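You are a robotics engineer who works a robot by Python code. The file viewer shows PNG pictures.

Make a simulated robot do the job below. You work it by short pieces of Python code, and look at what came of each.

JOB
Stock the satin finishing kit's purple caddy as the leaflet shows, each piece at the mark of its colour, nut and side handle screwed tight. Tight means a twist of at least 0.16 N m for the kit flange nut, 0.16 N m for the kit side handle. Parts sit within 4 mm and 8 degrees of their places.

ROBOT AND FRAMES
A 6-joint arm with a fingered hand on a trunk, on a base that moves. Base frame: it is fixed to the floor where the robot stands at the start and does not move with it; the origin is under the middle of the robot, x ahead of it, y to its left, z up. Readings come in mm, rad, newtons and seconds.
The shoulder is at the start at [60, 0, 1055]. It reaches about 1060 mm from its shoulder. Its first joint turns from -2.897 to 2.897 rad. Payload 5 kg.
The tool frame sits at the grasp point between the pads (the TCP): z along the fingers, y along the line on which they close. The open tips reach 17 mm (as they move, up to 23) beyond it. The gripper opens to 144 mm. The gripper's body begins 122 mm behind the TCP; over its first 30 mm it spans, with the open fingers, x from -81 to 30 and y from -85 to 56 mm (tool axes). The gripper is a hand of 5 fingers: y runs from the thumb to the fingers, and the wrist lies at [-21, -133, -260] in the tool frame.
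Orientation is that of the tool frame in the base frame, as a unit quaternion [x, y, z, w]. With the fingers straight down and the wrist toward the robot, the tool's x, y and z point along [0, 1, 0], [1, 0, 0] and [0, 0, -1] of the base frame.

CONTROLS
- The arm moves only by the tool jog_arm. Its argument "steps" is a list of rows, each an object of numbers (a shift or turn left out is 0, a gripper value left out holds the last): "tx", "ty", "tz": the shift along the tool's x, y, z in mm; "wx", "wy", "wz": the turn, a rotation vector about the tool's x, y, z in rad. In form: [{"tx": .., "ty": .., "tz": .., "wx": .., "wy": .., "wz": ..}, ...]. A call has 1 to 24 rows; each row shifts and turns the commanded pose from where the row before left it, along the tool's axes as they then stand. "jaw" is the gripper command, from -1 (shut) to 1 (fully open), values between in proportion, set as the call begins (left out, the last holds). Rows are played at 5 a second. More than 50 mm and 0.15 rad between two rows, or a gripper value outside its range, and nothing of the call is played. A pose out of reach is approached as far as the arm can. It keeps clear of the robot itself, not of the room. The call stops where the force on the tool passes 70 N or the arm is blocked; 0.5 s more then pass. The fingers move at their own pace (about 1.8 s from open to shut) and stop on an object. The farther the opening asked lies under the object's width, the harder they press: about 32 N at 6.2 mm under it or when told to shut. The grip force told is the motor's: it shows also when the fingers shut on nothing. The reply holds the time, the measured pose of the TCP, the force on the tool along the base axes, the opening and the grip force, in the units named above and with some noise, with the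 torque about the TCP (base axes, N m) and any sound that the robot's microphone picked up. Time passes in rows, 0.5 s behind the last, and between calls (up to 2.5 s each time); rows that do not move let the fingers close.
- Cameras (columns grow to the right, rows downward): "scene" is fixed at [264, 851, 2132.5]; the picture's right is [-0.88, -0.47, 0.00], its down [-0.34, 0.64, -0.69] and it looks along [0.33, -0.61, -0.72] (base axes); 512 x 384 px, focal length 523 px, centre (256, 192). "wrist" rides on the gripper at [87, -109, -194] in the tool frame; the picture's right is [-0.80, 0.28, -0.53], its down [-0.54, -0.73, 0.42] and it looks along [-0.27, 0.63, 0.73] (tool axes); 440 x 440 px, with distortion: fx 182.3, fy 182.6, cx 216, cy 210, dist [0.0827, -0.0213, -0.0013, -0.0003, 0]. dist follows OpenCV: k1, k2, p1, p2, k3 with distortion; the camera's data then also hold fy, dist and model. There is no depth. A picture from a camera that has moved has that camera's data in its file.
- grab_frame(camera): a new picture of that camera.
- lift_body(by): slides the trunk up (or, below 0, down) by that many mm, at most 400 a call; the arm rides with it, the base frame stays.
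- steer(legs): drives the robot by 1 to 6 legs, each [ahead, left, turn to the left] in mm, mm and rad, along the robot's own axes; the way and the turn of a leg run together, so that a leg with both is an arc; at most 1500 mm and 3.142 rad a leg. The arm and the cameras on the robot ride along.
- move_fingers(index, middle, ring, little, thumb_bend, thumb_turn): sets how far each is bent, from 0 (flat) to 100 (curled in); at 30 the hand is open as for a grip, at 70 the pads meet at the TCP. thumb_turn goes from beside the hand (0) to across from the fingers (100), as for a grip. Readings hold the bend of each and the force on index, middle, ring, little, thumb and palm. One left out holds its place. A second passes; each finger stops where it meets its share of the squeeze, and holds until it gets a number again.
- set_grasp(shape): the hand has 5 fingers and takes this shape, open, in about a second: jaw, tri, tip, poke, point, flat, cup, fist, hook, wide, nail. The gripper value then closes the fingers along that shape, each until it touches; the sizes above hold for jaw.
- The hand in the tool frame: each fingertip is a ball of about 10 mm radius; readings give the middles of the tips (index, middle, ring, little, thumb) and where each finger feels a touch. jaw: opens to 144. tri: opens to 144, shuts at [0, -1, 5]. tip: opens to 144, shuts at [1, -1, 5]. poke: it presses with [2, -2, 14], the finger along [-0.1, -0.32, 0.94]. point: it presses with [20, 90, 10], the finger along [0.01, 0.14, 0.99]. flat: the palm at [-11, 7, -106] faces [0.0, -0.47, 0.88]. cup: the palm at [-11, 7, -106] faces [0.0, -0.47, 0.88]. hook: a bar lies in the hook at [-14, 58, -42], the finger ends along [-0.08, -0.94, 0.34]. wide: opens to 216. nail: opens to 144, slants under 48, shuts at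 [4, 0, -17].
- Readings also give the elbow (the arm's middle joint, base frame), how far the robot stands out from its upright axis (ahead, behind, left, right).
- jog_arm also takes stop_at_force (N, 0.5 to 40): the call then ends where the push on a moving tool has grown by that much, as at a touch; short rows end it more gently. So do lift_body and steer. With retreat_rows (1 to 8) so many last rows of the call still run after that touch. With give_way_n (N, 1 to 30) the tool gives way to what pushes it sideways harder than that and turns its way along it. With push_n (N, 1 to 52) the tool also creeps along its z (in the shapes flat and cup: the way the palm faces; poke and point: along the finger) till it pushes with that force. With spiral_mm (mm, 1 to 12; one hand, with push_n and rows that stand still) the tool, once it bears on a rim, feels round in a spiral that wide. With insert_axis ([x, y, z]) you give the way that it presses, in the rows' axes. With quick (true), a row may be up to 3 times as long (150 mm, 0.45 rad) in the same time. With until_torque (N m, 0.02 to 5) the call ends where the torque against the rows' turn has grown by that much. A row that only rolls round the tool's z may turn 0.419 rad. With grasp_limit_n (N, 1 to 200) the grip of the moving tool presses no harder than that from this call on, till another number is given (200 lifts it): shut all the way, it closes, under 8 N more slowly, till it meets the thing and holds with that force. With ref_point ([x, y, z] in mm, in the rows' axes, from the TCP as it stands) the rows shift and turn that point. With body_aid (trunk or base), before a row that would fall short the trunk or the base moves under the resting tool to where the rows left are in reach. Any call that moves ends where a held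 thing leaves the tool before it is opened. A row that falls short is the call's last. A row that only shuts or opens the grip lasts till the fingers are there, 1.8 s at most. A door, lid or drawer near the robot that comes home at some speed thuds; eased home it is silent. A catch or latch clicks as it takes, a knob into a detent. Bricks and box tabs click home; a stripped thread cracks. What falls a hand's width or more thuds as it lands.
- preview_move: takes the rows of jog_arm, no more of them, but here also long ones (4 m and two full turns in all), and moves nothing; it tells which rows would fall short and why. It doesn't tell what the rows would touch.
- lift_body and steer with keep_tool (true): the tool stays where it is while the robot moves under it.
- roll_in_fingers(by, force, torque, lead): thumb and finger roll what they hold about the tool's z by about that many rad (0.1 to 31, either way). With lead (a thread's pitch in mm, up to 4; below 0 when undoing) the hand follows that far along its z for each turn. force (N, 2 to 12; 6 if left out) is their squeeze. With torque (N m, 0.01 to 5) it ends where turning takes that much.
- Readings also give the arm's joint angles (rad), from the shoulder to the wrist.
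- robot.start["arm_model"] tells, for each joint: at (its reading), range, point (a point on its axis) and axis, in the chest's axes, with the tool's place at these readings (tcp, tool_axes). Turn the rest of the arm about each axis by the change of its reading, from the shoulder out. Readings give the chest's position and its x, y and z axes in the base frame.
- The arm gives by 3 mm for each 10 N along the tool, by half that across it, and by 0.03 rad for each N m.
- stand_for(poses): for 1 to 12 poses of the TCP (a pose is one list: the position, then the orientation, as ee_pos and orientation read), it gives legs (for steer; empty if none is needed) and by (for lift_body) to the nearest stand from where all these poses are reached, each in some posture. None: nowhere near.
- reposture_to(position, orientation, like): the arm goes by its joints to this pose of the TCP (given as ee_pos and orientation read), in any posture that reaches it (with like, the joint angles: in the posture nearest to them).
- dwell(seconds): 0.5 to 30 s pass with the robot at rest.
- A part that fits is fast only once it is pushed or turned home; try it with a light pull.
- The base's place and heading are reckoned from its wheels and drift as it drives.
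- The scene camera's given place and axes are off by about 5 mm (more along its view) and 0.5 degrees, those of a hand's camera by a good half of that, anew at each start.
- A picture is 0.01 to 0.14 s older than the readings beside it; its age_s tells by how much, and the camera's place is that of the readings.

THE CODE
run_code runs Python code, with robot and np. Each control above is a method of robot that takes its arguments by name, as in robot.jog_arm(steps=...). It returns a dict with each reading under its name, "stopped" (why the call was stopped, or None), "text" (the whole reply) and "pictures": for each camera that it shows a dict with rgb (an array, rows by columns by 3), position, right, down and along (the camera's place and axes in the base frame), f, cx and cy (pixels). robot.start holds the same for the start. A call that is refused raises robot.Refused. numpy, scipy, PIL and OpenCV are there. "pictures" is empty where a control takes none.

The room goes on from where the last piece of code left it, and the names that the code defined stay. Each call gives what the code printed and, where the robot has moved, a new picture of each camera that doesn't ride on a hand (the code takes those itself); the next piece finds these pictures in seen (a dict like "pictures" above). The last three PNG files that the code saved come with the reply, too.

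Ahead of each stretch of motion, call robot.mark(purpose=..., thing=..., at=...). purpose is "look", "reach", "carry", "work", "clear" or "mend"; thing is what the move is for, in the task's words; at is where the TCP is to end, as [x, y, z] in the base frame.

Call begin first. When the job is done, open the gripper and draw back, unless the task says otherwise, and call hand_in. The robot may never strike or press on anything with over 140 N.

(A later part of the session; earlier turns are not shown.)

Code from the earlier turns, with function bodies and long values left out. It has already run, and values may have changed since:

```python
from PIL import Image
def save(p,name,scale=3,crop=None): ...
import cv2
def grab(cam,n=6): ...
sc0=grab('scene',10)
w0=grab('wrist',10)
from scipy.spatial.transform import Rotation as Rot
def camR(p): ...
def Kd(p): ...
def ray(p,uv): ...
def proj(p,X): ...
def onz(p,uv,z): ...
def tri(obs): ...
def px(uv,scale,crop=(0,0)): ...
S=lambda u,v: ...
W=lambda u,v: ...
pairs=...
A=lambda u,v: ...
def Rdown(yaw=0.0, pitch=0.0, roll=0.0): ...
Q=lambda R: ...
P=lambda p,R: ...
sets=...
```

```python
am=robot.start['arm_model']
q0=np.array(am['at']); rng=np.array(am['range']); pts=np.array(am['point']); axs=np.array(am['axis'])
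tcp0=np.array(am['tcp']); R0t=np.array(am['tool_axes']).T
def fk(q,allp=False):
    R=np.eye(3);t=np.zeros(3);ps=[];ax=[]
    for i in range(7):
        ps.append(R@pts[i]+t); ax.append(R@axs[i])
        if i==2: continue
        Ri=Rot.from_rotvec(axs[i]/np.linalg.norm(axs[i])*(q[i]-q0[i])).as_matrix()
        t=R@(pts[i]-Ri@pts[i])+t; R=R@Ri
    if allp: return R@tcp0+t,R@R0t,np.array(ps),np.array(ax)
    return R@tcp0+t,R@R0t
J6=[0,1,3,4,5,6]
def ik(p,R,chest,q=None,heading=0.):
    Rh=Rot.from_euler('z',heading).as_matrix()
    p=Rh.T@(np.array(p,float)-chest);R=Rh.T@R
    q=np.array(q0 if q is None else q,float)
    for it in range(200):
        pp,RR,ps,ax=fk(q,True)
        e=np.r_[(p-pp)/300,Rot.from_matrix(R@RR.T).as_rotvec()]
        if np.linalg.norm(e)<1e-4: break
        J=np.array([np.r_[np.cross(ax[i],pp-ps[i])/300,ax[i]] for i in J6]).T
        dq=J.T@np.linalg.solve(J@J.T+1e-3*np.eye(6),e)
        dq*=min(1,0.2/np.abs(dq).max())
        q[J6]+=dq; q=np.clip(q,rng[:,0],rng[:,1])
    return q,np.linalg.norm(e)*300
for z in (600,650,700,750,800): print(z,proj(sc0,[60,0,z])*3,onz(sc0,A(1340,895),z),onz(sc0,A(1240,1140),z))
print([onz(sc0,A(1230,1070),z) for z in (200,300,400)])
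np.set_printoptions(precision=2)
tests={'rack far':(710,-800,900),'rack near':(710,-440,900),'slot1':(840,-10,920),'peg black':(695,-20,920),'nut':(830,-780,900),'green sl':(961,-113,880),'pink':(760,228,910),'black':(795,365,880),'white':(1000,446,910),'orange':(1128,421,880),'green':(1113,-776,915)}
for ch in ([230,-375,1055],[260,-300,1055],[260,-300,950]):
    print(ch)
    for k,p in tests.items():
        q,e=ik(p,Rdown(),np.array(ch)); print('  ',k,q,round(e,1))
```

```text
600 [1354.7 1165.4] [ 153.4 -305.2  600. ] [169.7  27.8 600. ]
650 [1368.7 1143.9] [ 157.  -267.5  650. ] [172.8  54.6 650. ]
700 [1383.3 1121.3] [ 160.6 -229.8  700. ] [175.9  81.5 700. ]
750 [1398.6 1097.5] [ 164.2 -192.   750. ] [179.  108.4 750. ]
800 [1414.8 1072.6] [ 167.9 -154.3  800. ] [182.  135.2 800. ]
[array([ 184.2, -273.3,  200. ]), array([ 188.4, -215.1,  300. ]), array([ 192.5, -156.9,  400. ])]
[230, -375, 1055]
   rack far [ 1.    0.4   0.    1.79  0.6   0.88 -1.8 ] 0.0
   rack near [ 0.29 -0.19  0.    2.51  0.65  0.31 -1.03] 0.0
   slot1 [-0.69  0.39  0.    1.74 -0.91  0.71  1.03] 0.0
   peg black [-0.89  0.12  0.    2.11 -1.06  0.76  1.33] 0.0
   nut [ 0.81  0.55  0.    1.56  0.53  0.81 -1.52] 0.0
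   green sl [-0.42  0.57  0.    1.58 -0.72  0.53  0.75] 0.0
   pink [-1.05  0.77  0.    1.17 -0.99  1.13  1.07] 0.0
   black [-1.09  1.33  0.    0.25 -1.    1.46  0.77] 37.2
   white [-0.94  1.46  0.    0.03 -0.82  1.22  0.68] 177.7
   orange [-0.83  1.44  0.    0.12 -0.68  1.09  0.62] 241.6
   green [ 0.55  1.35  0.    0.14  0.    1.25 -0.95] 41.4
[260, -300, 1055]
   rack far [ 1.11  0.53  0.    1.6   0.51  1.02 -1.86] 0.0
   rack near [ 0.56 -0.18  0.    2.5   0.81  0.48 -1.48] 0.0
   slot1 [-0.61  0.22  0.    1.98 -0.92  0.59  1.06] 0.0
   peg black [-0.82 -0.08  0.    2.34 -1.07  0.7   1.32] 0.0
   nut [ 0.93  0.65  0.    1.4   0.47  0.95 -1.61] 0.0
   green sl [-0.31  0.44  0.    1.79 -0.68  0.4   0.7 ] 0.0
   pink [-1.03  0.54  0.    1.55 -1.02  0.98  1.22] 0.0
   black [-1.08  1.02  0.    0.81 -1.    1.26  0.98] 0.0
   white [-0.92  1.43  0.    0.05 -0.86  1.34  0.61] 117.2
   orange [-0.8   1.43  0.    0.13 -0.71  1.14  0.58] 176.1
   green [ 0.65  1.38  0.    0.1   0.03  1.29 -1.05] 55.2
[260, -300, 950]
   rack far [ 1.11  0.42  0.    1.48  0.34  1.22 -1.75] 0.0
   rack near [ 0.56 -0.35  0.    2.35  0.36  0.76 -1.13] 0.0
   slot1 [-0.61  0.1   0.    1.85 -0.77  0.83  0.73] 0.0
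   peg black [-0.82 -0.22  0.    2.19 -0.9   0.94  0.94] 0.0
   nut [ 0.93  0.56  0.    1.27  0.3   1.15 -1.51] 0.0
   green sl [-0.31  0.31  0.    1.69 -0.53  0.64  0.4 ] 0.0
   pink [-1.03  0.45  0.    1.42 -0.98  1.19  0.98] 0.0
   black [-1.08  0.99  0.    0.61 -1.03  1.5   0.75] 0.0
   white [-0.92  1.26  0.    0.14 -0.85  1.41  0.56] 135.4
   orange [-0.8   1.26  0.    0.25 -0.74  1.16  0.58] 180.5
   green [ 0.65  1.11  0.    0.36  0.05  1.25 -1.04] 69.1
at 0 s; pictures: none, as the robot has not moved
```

```python
def rect(p,o,ex,ey,w,h,res=0.5,interp=cv2.INTER_CUBIC):
    u,v=np.meshgrid(np.arange(0,w,res),np.arange(0,h,res))
    X=np.array(o,float)+u[...,None]*np.array(ex)+v[...,None]*np.array(ey)
    uv=proj(p,X.reshape(-1,3)).reshape(u.shape+(2,)).astype(np.float32)
    return cv2.remap(p['rgb'],uv[...,0],uv[...,1],interp)
src=np.float32([px(a,8,(35,130)) for a in [(45,803),(893,58),(1283,670),(580,1455)]])
H=cv2.getPerspectiveTransform(src,np.float32([(0,0),(1680,0),(1680,1200),(0,1200)]))
im=cv2.warpPerspective(sc0['rgb'],H,(1680,1200),flags=cv2.INTER_LANCZOS4)
im=(255*(im/255.)**0.8).astype(np.uint8)
Image.fromarray(im).save('a.png')
im=rect(w0,(1135,370,1113),(-0.04,-1,0),np.array([-150,6,-261])/301,430,310,0.27)
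Image.fromarray((255*(im/255.)**0.8).astype(np.uint8)).save('b.png')
```

```text
at 0 s; pictures: a.png, b.png
```

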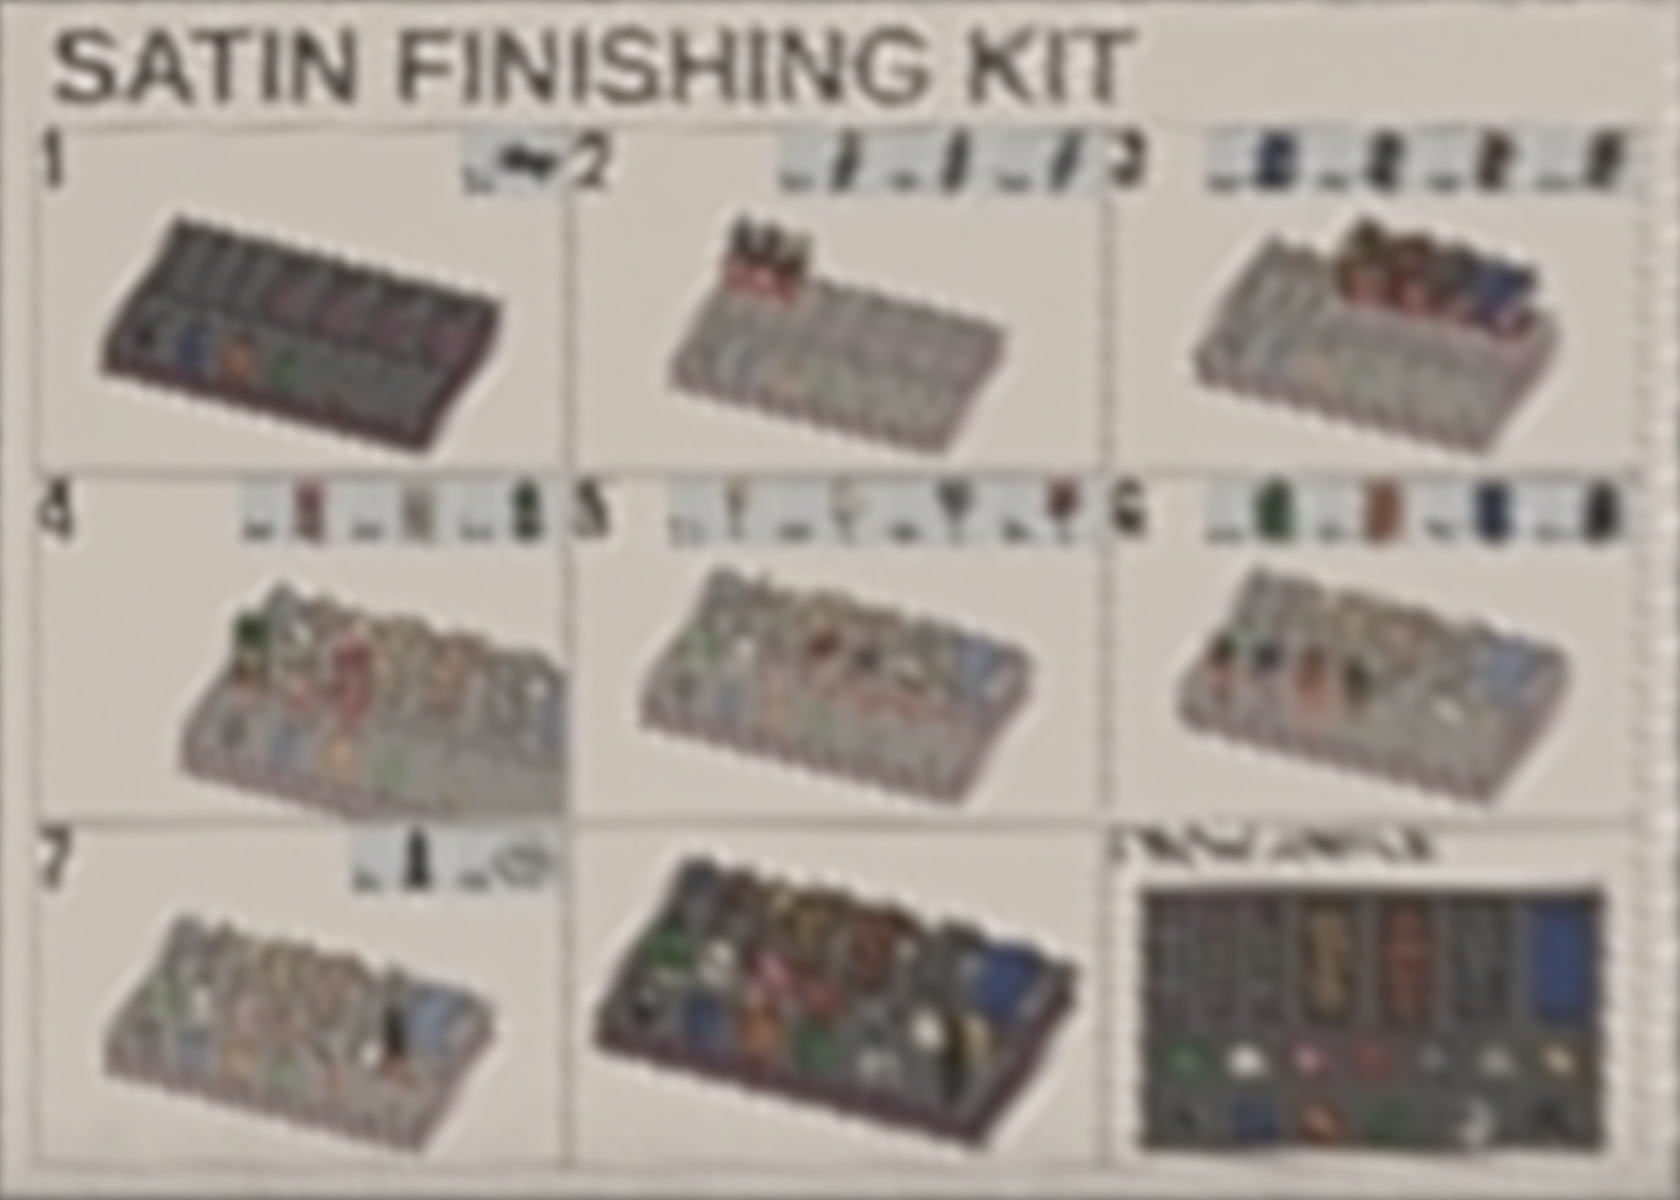

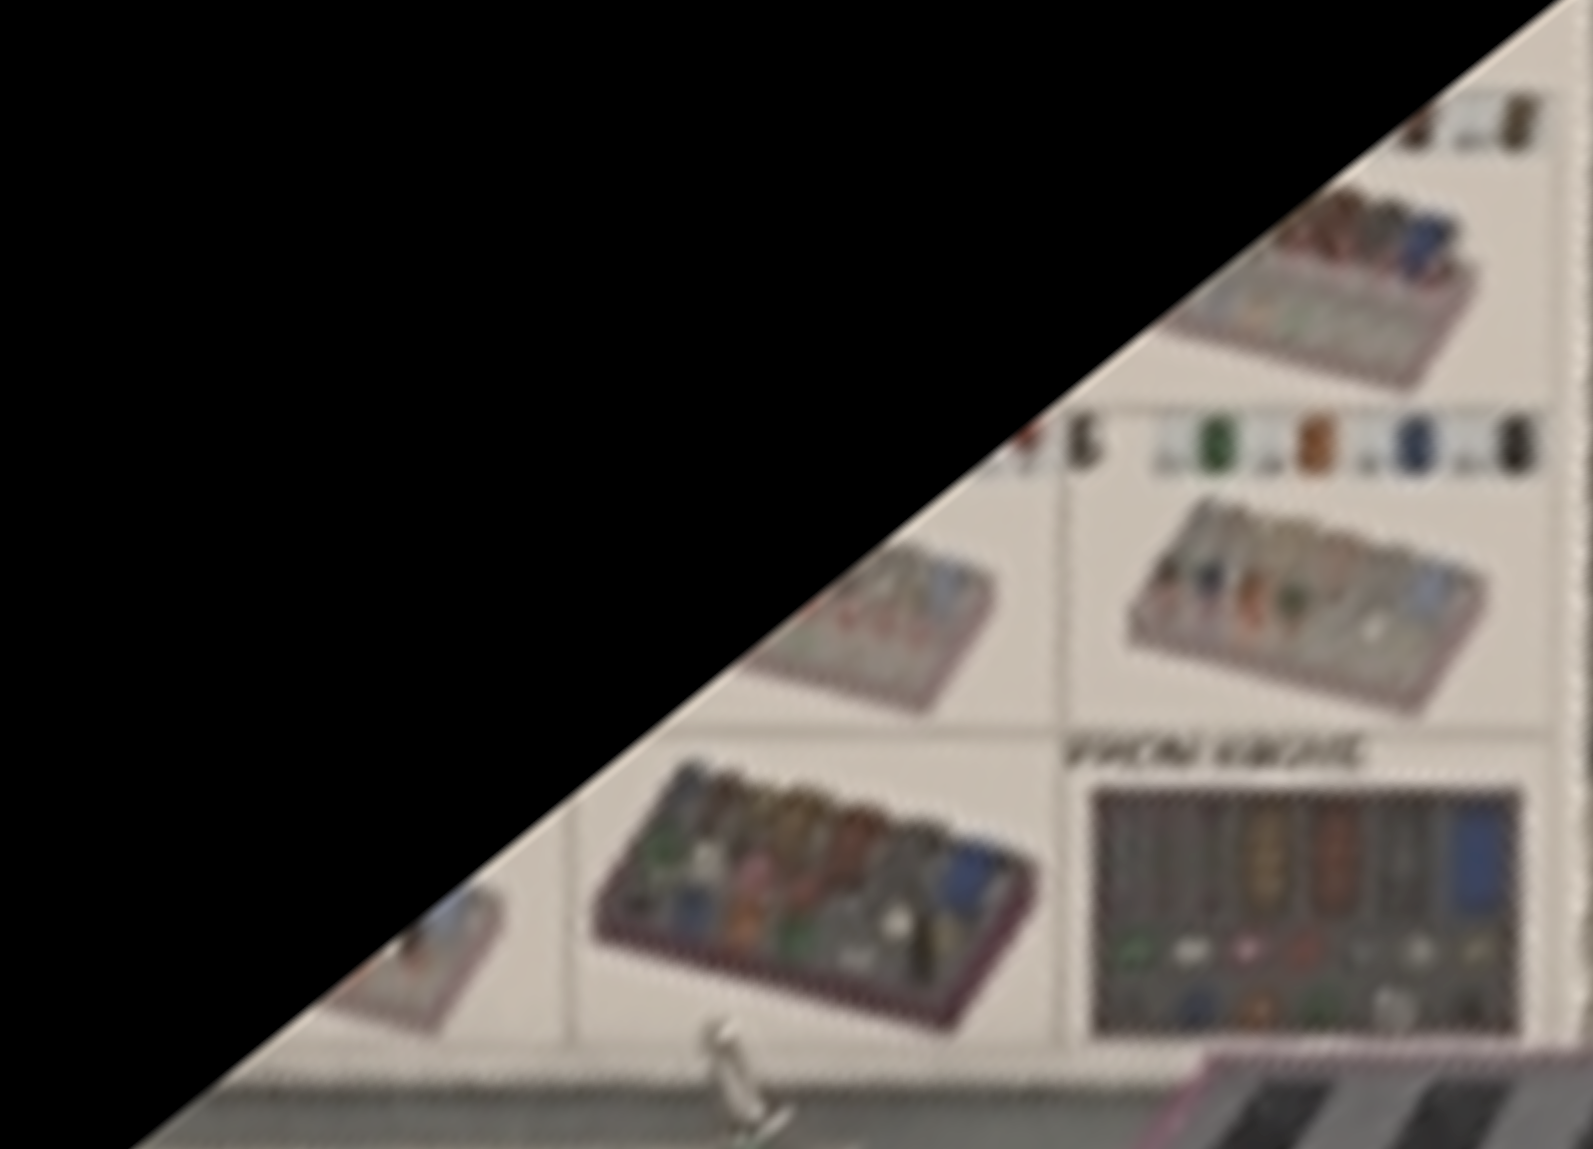

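```python
import pickle,time
LOG=[]; PICS={}
last={}
def upd(r):
    global last
    if 'ee_pos' in r: last=r
    return r
def pose(r=None):
    r=r or last
    return np.array(r['ee_pos'],float),Rot.from_quat(r['orientation']).as_matrix()
def brief(r=None,more=False):
    r=r or last
    p,R=pose(r)
    print('t',r['t'],'p',p,'yaw %.1f'%np.degrees(np.arctan2(R[1,1],R[0,1])),'zax',np.round(R[:,2],3),'F',r['force'],'M',r['moment'],'w',r['grip_width'],'gf',r['finger_force'],'ff',r['finger forces'],'STOP:',r['stopped'])
    extra=[k for k in r if k not in robot.start]
    if extra: print('   ',{k:r[k] for k in extra})
    if more: print('   tips',r['fingertips'],'bend',r['bend'],'q',r['joint angles'],'base',r['robot x, y, heading'],'chest',r['chest position'])
r=robot.grab_frame(camera='wrist'); print(r.keys())
robot.mark(purpose='reach',thing='red disc',at=[500,-800,1142])
r=upd(robot.steer(legs=[[215,-395,0]])); print(r['text'])
w1=grab('wrist'); PICS['w1']=w1
save(w1,'a.png',3)
```

```text
dict_keys(['stopped', 'text', 'taken', 'pictures'])
t: 2.9
ee_pos: [502.8, -802.8, 1142.1]
orientation: [0.708, 0.707, 0.001, -0.001]
force: [-0.7, -0.7, 0.2]
moment: [0.01, 0.02, -0.02]
grip_width: 143.7
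finger_force: 0.0
shape: jaw
bend: [30.0, 30.0, 30.0, 30.0, 30.0, 97.0]
finger forces: [0.1, 0.0, 0.0, 0.0, 0.0, 0.0]
fingertips: [[9.1, 80.9, 5.1], [-16.2, 82.5, 6.7], [-39.4, 82.6, 0.1], [-61.4, 79.5, -25.4], [0.7, -83.3, 2.6]]
joint angles: [1.356, -0.037, 0.0, 1.721, 0.166, 1.614, -1.948]
elbow: [278.0, -420.6, 1409.7]
trunk travel left (down, up): [-464.0, 126.0]
robot x, y, heading: [215.0, -394.9, -0.001]
stands out: [395.0, 319.0, 319.0, 496.0]
chest position: [215.1, -394.8, 1055.7]
chest axes: [[1.0, -0.002, 0.0001], [0.002, 1.0, 0.0006], [-0.0001, -0.0006, 1.0]]
at 3 s; pictures: scene, a.png
```

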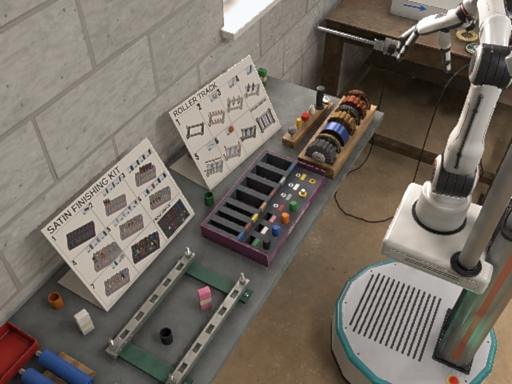

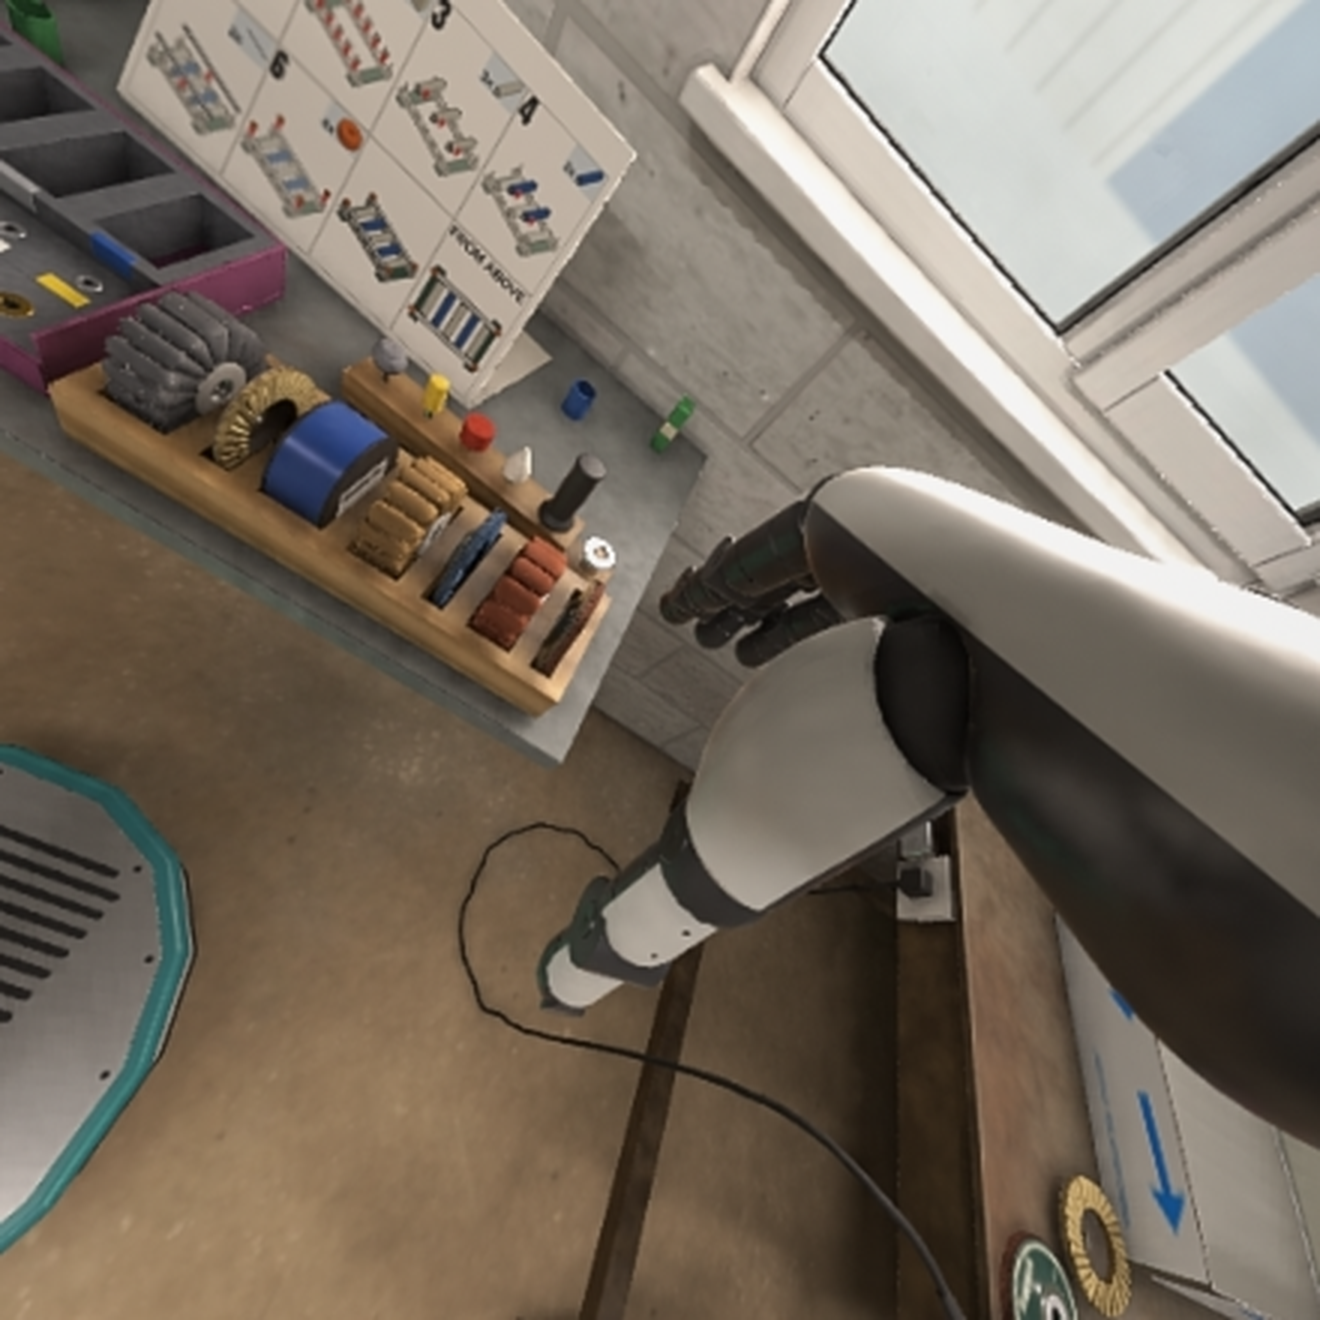

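```python
def snap(name,n=6):
    p=grab('wrist',n); p['ee']=pose(); p['read']={k:v for k,v in last.items() if k not in('pictures','text')}
    PICS[name]=p; return p
PICS['w0']=w0; w0['ee']=pose(robot.start); w1['ee']=pose()
robot.mark(purpose='reach',thing='red disc',at=[502,-802,1040])
r=upd(robot.lift_body(by=-100)); brief(more=True)
w2=snap('w2')
print(w2['position'],w2['right'],w2['down'],w2['along'])
save(w2,'a.png',6,(0,0,260,260))
save(w1,'b.png',6,(0,0,260,260))
```

```text
t 4.7 p [ 502.4 -802.3 1043.5] yaw -0.1 zax [ 0.  0. -1.] F [-0.1, -0.1, 0.0] M [0.01, 0.03, -0.02] w 143.7 gf 0.0 ff [0.0, 0.0, 0.1, 0.0, 0.0, 0.0] STOP: None
   tips [[9.1, 80.9, 5.1], [-16.2, 82.5, 6.7], [-39.4, 82.6, 0.1], [-61.4, 79.5, -25.4], [0.7, -83.3, 2.6]] bend [30.0, 30.0, 30.0, 30.0, 30.0, 97.0] q [1.354, -0.037, 0.0, 1.719, 0.164, 1.616, -1.948] base [215.0, -394.9, -0.001] chest [215.7, -394.8, 956.4]
[ 391.8 -713.8 1236.5] [ 0.28 -0.8   0.53] [-0.73 -0.54 -0.42] [ 0.62 -0.27 -0.73]
at 5 s; pictures: scene, a.png, b.png
```

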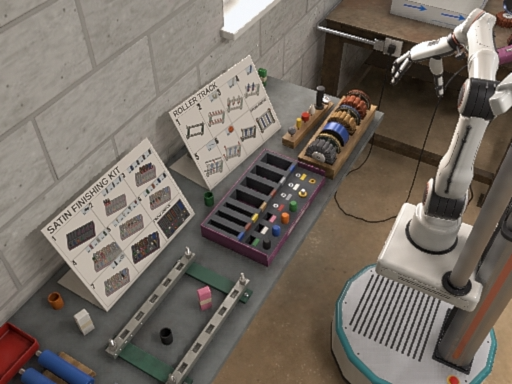

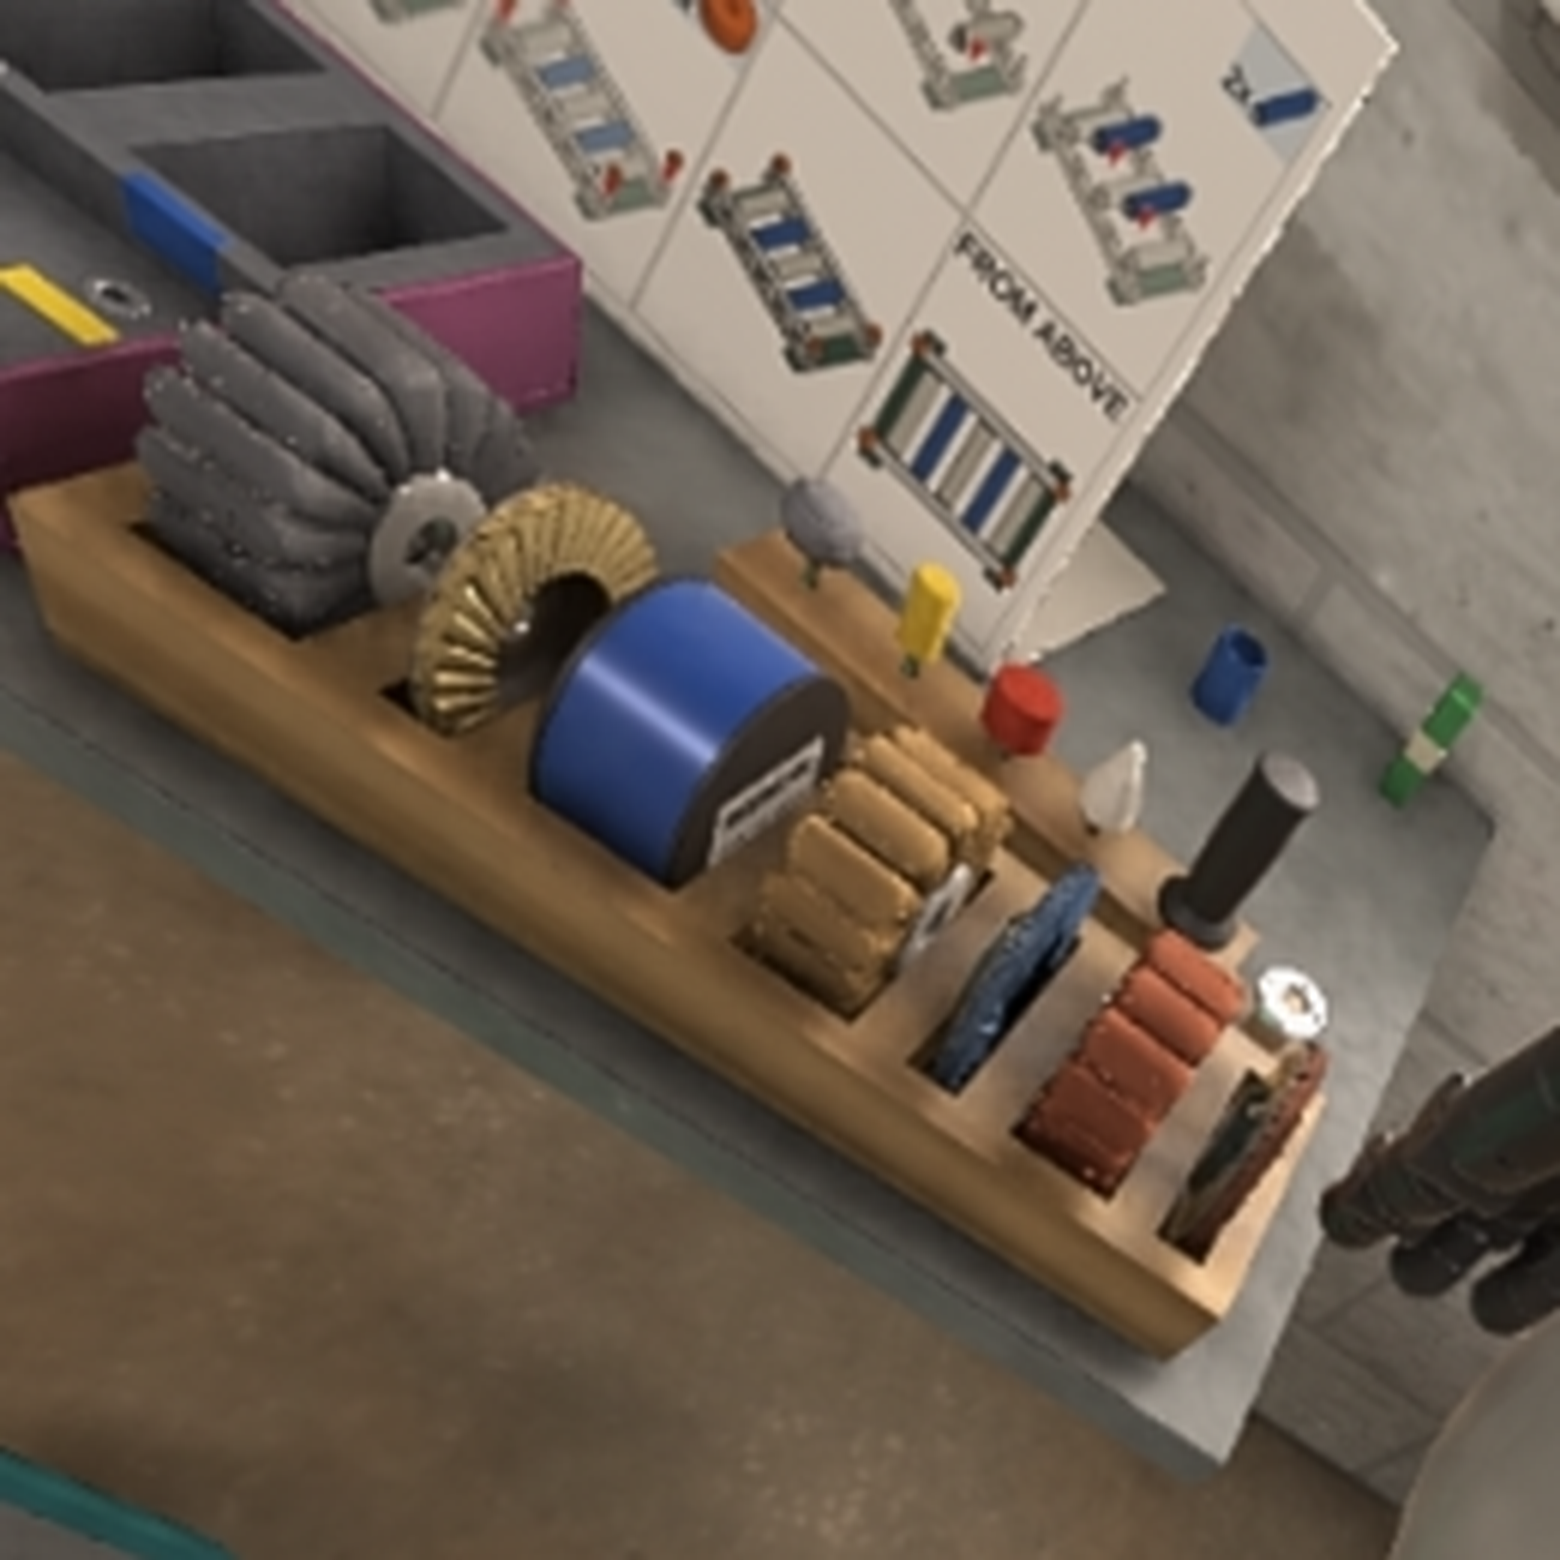

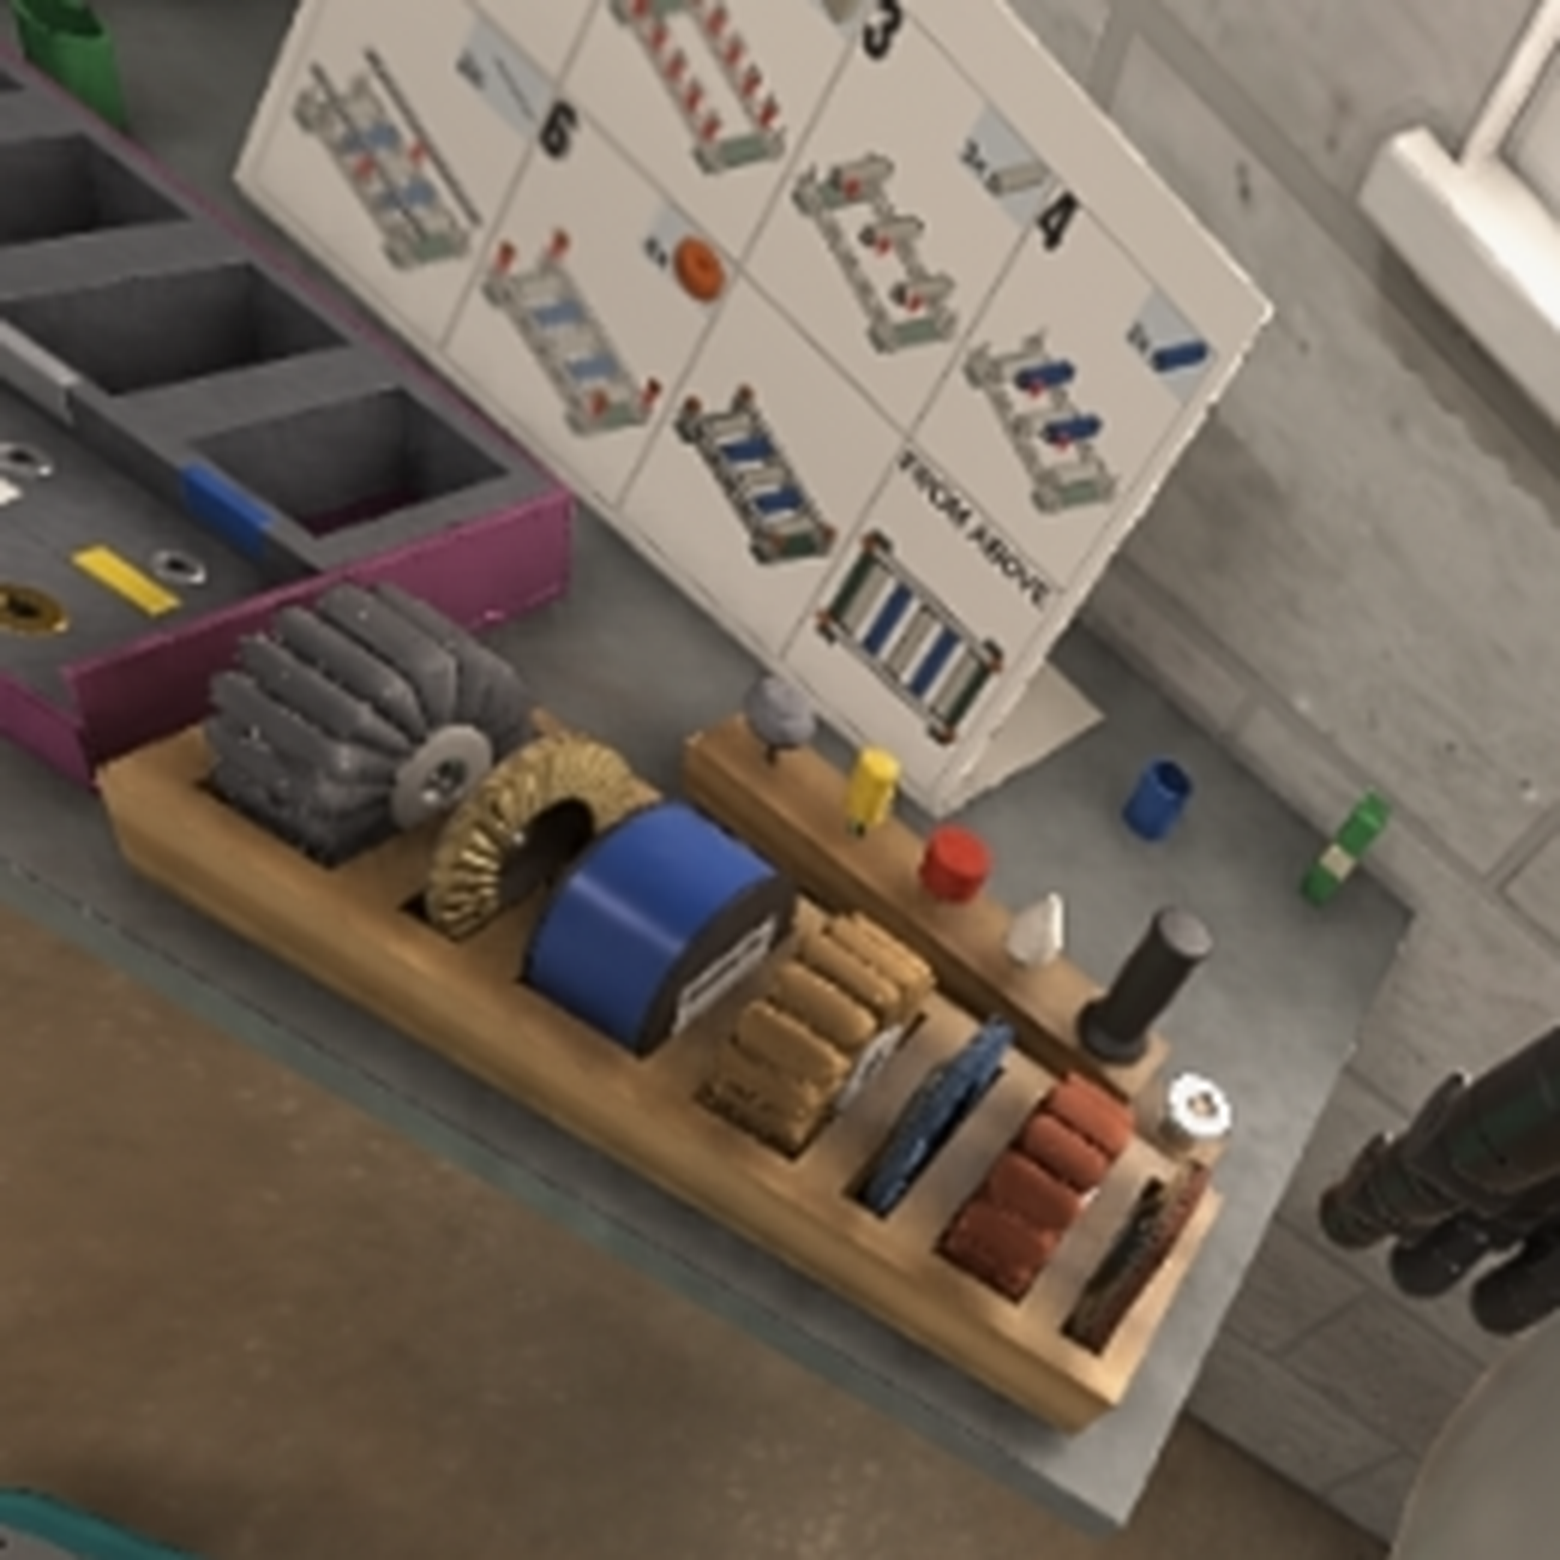

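```python
S10=lambda u,v:px((u,v),10,(240,55))
pp={'rack top FL':((100,770),(12,495),S10(940,1140)),'rack top FR':((1114,1402),(1216,1316),S10(1372,513)),'rack bot FR':((1072,1434),(1160,1358),None),
'red slot f1':((1062,1328),(1158,1233),None),'red slot f2':((1099,1352),(1202,1262),None),'red slot b1':((1153,1177),(1249,1069),None),
'blue slot f1':((845,1190),(908,1062),None),'blue slot f2':((884,1218),(956,1095),None),
'yel slot f1':((403,908),(381,692),None),'yel slot f2':((457,941),(447,738),None),
'redw f1':((938,1248),(1011,1132),None),'redw f2':((1019,1302),(1110,1198),None),
'tan f1':((698,1098),(732,942),None),'tan f2':((795,1160),(851,1020),None),'tan b2':((926,1017),(993,877),None),
'bluew f2':((644,1056),(677,891),None),'grey f1':((196,783),(131,525),None),'grey f2':((332,868),(298,641),None),
'grey hub':((442,778),(430,542),None),'bench corner':((1122,1516),(1222,1462),S10(1440,585)),
'caddy BR':((571,490),(580,257),S(603,592)),'hole yellow':((180,567),(118,297),S(864,800)),
'ball':((781,712),(822,522),S(815,445)),'yel top':((878,762),(937,578),S(871,352)),'red top':((957,851),(1026,693),S(924,320)),'cone tip':((1056,897),(1139,745),S10(720,490)),
'handle top':((1186,934),(1288,783),S10(808,330)),'nut top':((1201,1104),(1294,1000),S10(862,436)),'blue sl top':((1171,777),(1244,647),None),'green top':((1376,800),(1467,683),S10(222,148))}
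for k,(a,b,c) in pp.items():
    o=[(w1,W(*a)),(w2,W(*b))]
    print(k,*tri(o), *(tri(o+[(sc0,c)]) if c is not None else ''))
def ortho(p,x0,x1,y0,y1,z,res=0.3,grid=10,gam=0.8):
    # up = +x, left = +y
    im=rect(p,(x1,y1,z),(0,-1,0),(-1,0,0),y1-y0,x1-x0,res)
    im=np.ascontiguousarray((255*(im/255.)**gam).astype(np.uint8))
    if grid:
        for x in np.arange(np.ceil(x0/grid)*grid,x1,grid):
            v=int(round((x1-x)/res)); 
            cv2.putText(im,'%d'%x,(2,v+4),0,0.4,(0,255,255),1)
            for y in np.arange(np.ceil(y0/grid)*grid,y1,grid):
                u=int(round((y1-y)/res)); cv2.circle(im,(u,v),1,(0,255,255),-1)
        for i,y in enumerate(np.arange(np.ceil(y0/grid)*grid,y1,grid)):
            u=int(round((y1-y)/res)); cv2.putText(im,'%d'%y,(u-16,12+12*(i%2)),0,0.4,(0,255,255),1)
    return im
Image.fromarray(np.vstack([ortho(w1,620,830,-870,-400,885,0.33),ortho(w2,620,830,-870,-400,885,0.33)])).save('a.png')
```

```text
rack top FL [ 643.49 -409.8   904.49] [0.3, 0.4] [ 644.09 -407.34  901.1 ] [1.0, 0.8, 0.8]
rack top FR [ 644.62 -818.03  882.03] [0.3, 0.3] [ 631.54 -812.86  900.23] [1.0, 0.4, 0.7]
rack bot FR [ 644.7  -816.95  832.41] [0.3, 0.4]
red slot f1 [ 662.99 -780.36  883.48] [0.0, 0.0]
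red slot f2 [ 659.2  -800.56  888.51] [0.1, 0.1]
red slot b1 [ 764.21 -782.32  892.19] [0.2, 0.2]
blue slot f1 [ 665.3  -667.45  884.27] [0.3, 0.3]
blue slot f2 [ 659.34 -688.    891.1 ] [0.1, 0.1]
yel slot f1 [ 661.26 -489.99  900.05] [0.5, 0.6]
yel slot f2 [ 663.47 -507.19  896.33] [0.5, 0.6]
redw f1 [ 665.54 -712.55  882.7 ] [0.5, 0.6]
redw f2 [ 658.07 -756.01  891.69] [0.1, 0.2]
tan f1 [ 661.76 -601.53  891.57] [0.7, 0.8]
tan f2 [ 658.16 -645.91  895.8 ] [0.3, 0.4]
tan b2 [ 771.95 -647.64  887.14] [0.2, 0.2]
bluew f2 [ 664.66 -578.59  893.98] [0.1, 0.1]
grey f1 [ 661.28 -422.99  900.05] [0.3, 0.4]
grey f2 [ 662.85 -464.91  896.09] [0.3, 0.4]
grey hub [ 711.32 -468.13  914.63] [0.3, 0.4]
bench corner [ 623.31 -863.15  822.53] [0.5, 0.6] [ 609.49 -855.01  845.69] [1.4, 0.3, 1.0]
caddy BR [ 909.62 -383.24  900.41] [0.3, 0.4] [ 898.7  -387.85  904.76] [1.5, 0.9, 1.8]
hole yellow [ 753.07 -339.86  880.94] [0.5, 0.7] [ 748.5  -342.08  882.64] [1.5, 0.8, 1.4]
ball [ 870.03 -510.84  902.77] [0.3, 0.4] [ 855.74 -515.39  911.02] [1.3, 0.5, 1.4]
yel top [ 857.76 -563.81  925.78] [0.1, 0.2] [ 850.89 -565.25  929.27] [0.7, 0.4, 0.8]
red top [ 859.82 -611.97  907.86] [0.0, 0.0] [ 845.97 -614.17  916.74] [0.9, 0.4, 1.0]
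cone tip [ 855.03 -664.8   927.48] [0.1, 0.1] [ 843.43 -665.39  934.41] [0.9, 0.3, 0.9]
handle top [ 853.1  -727.59  961.69] [0.3, 0.4] [ 837.13 -726.62  971.03] [1.1, 0.2, 0.8]
nut top [ 846.02 -790.22  874.12] [0.0, 0.0] [ 832.09 -787.54  884.56] [0.8, 0.2, 0.8]
blue sl top [1078.59 -668.18  877.12] [0.2, 0.3]
green top [1163.52 -793.66  913.99] [0.1, 0.1] [1121.01 -788.25  931.47] [1.3, 0.2, 1.5]
at 5 s; pictures: a.png
```

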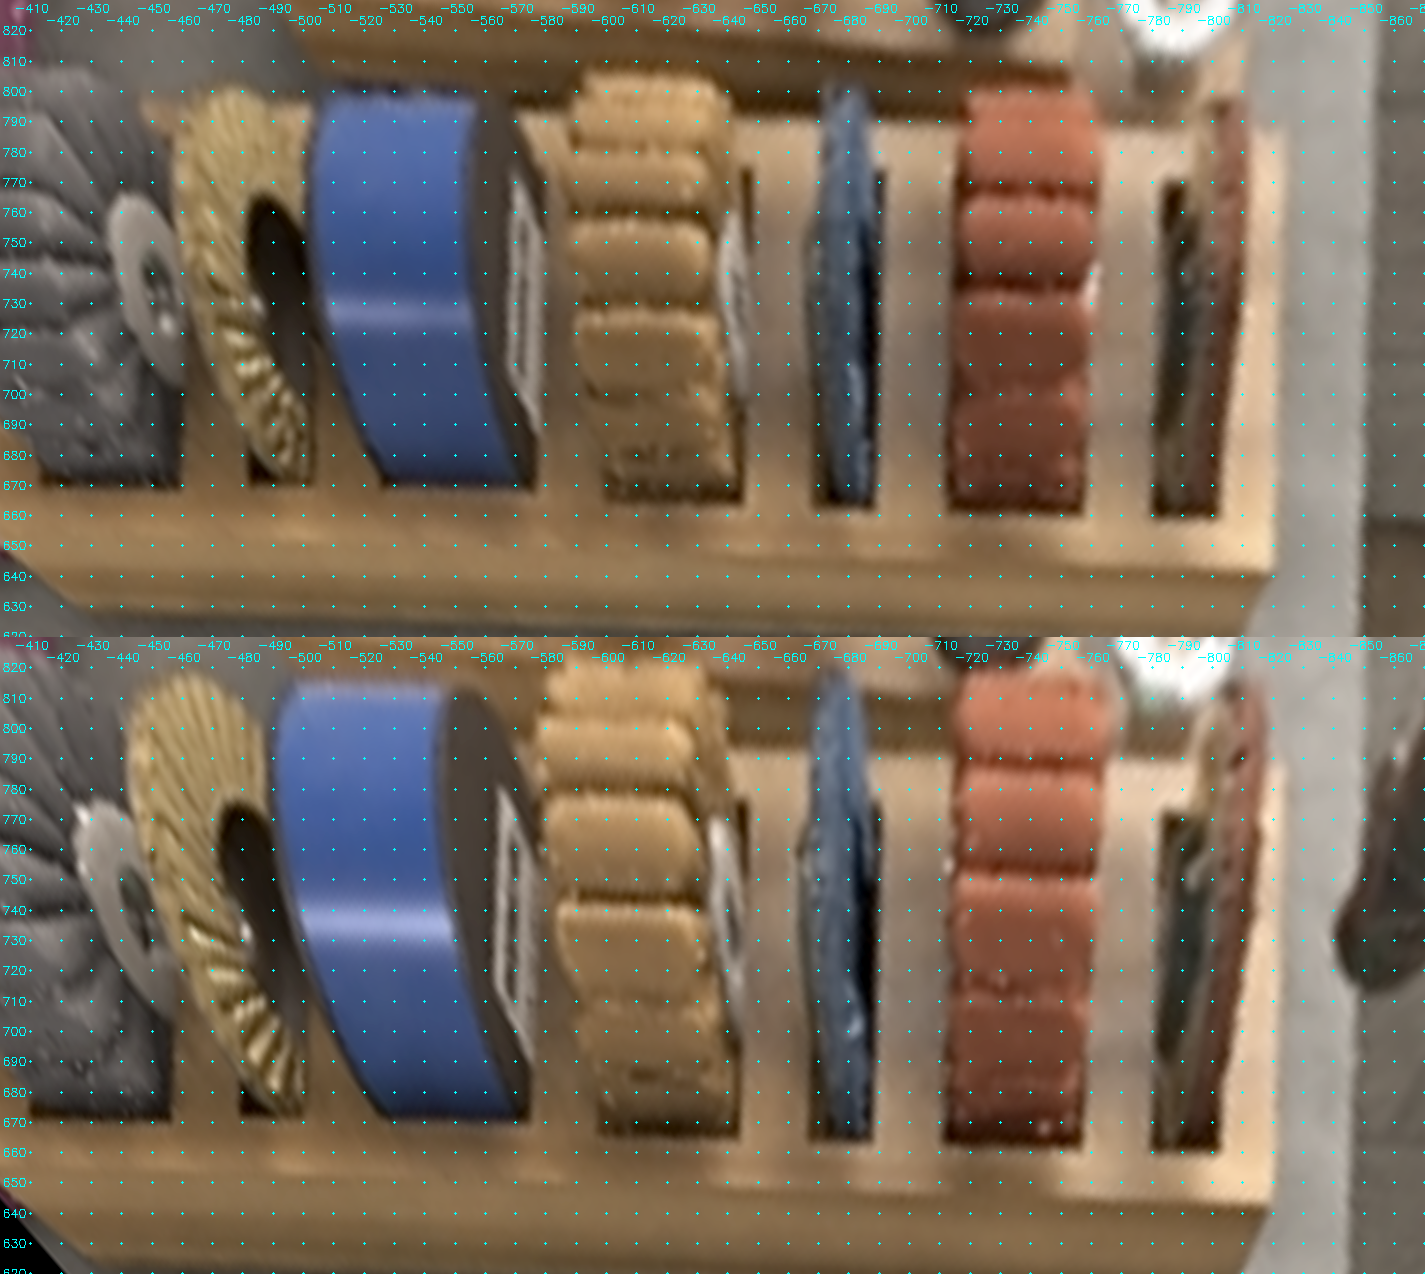

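```python
robot.mark(purpose='reach',thing='red disc',at=[502,-802,1040])
r=upd(robot.set_grasp(shape='tip')); brief(more=True)
w3=snap('w3'); sc=grab('scene')
save(w3,'a.png',3); save(sc,'b.png',10,(380,10,500,120))
print(w3['position'],w3['ee'][0],w3['along']*100,w2['along']*100)
```

```text
t 5.6 p [ 502.2 -802.6 1043.3] yaw -0.2 zax [ 0.  0. -1.] F [0.6, 0.0, -0.4] M [-0.02, -0.01, -0.07] w 135.7 gf 0.0 ff [0.1, 0.0, 0.0, 0.0, 0.0, 0.0] STOP: None
   tips [[1.0, 81.2, 3.6], [-12.4, -5.1, -63.4], [-36.4, -10.6, -71.3], [-51.0, -13.3, -81.0], [0.7, -83.3, 2.6]] bend [31.0, 92.0, 92.0, 93.0, 31.0, 97.0] q [1.356, -0.037, 0.0, 1.721, 0.166, 1.613, -1.946] base [215.0, -394.9, -0.001] chest [215.7, -394.9, 956.4]
[ 392.8  -713.9  1235.42] [ 502.2 -802.6 1043.3] [ 62.59 -26.73 -73.26] [ 62.43 -26.66 -73.43]
at 9 s; pictures: scene, a.png, b.png
```

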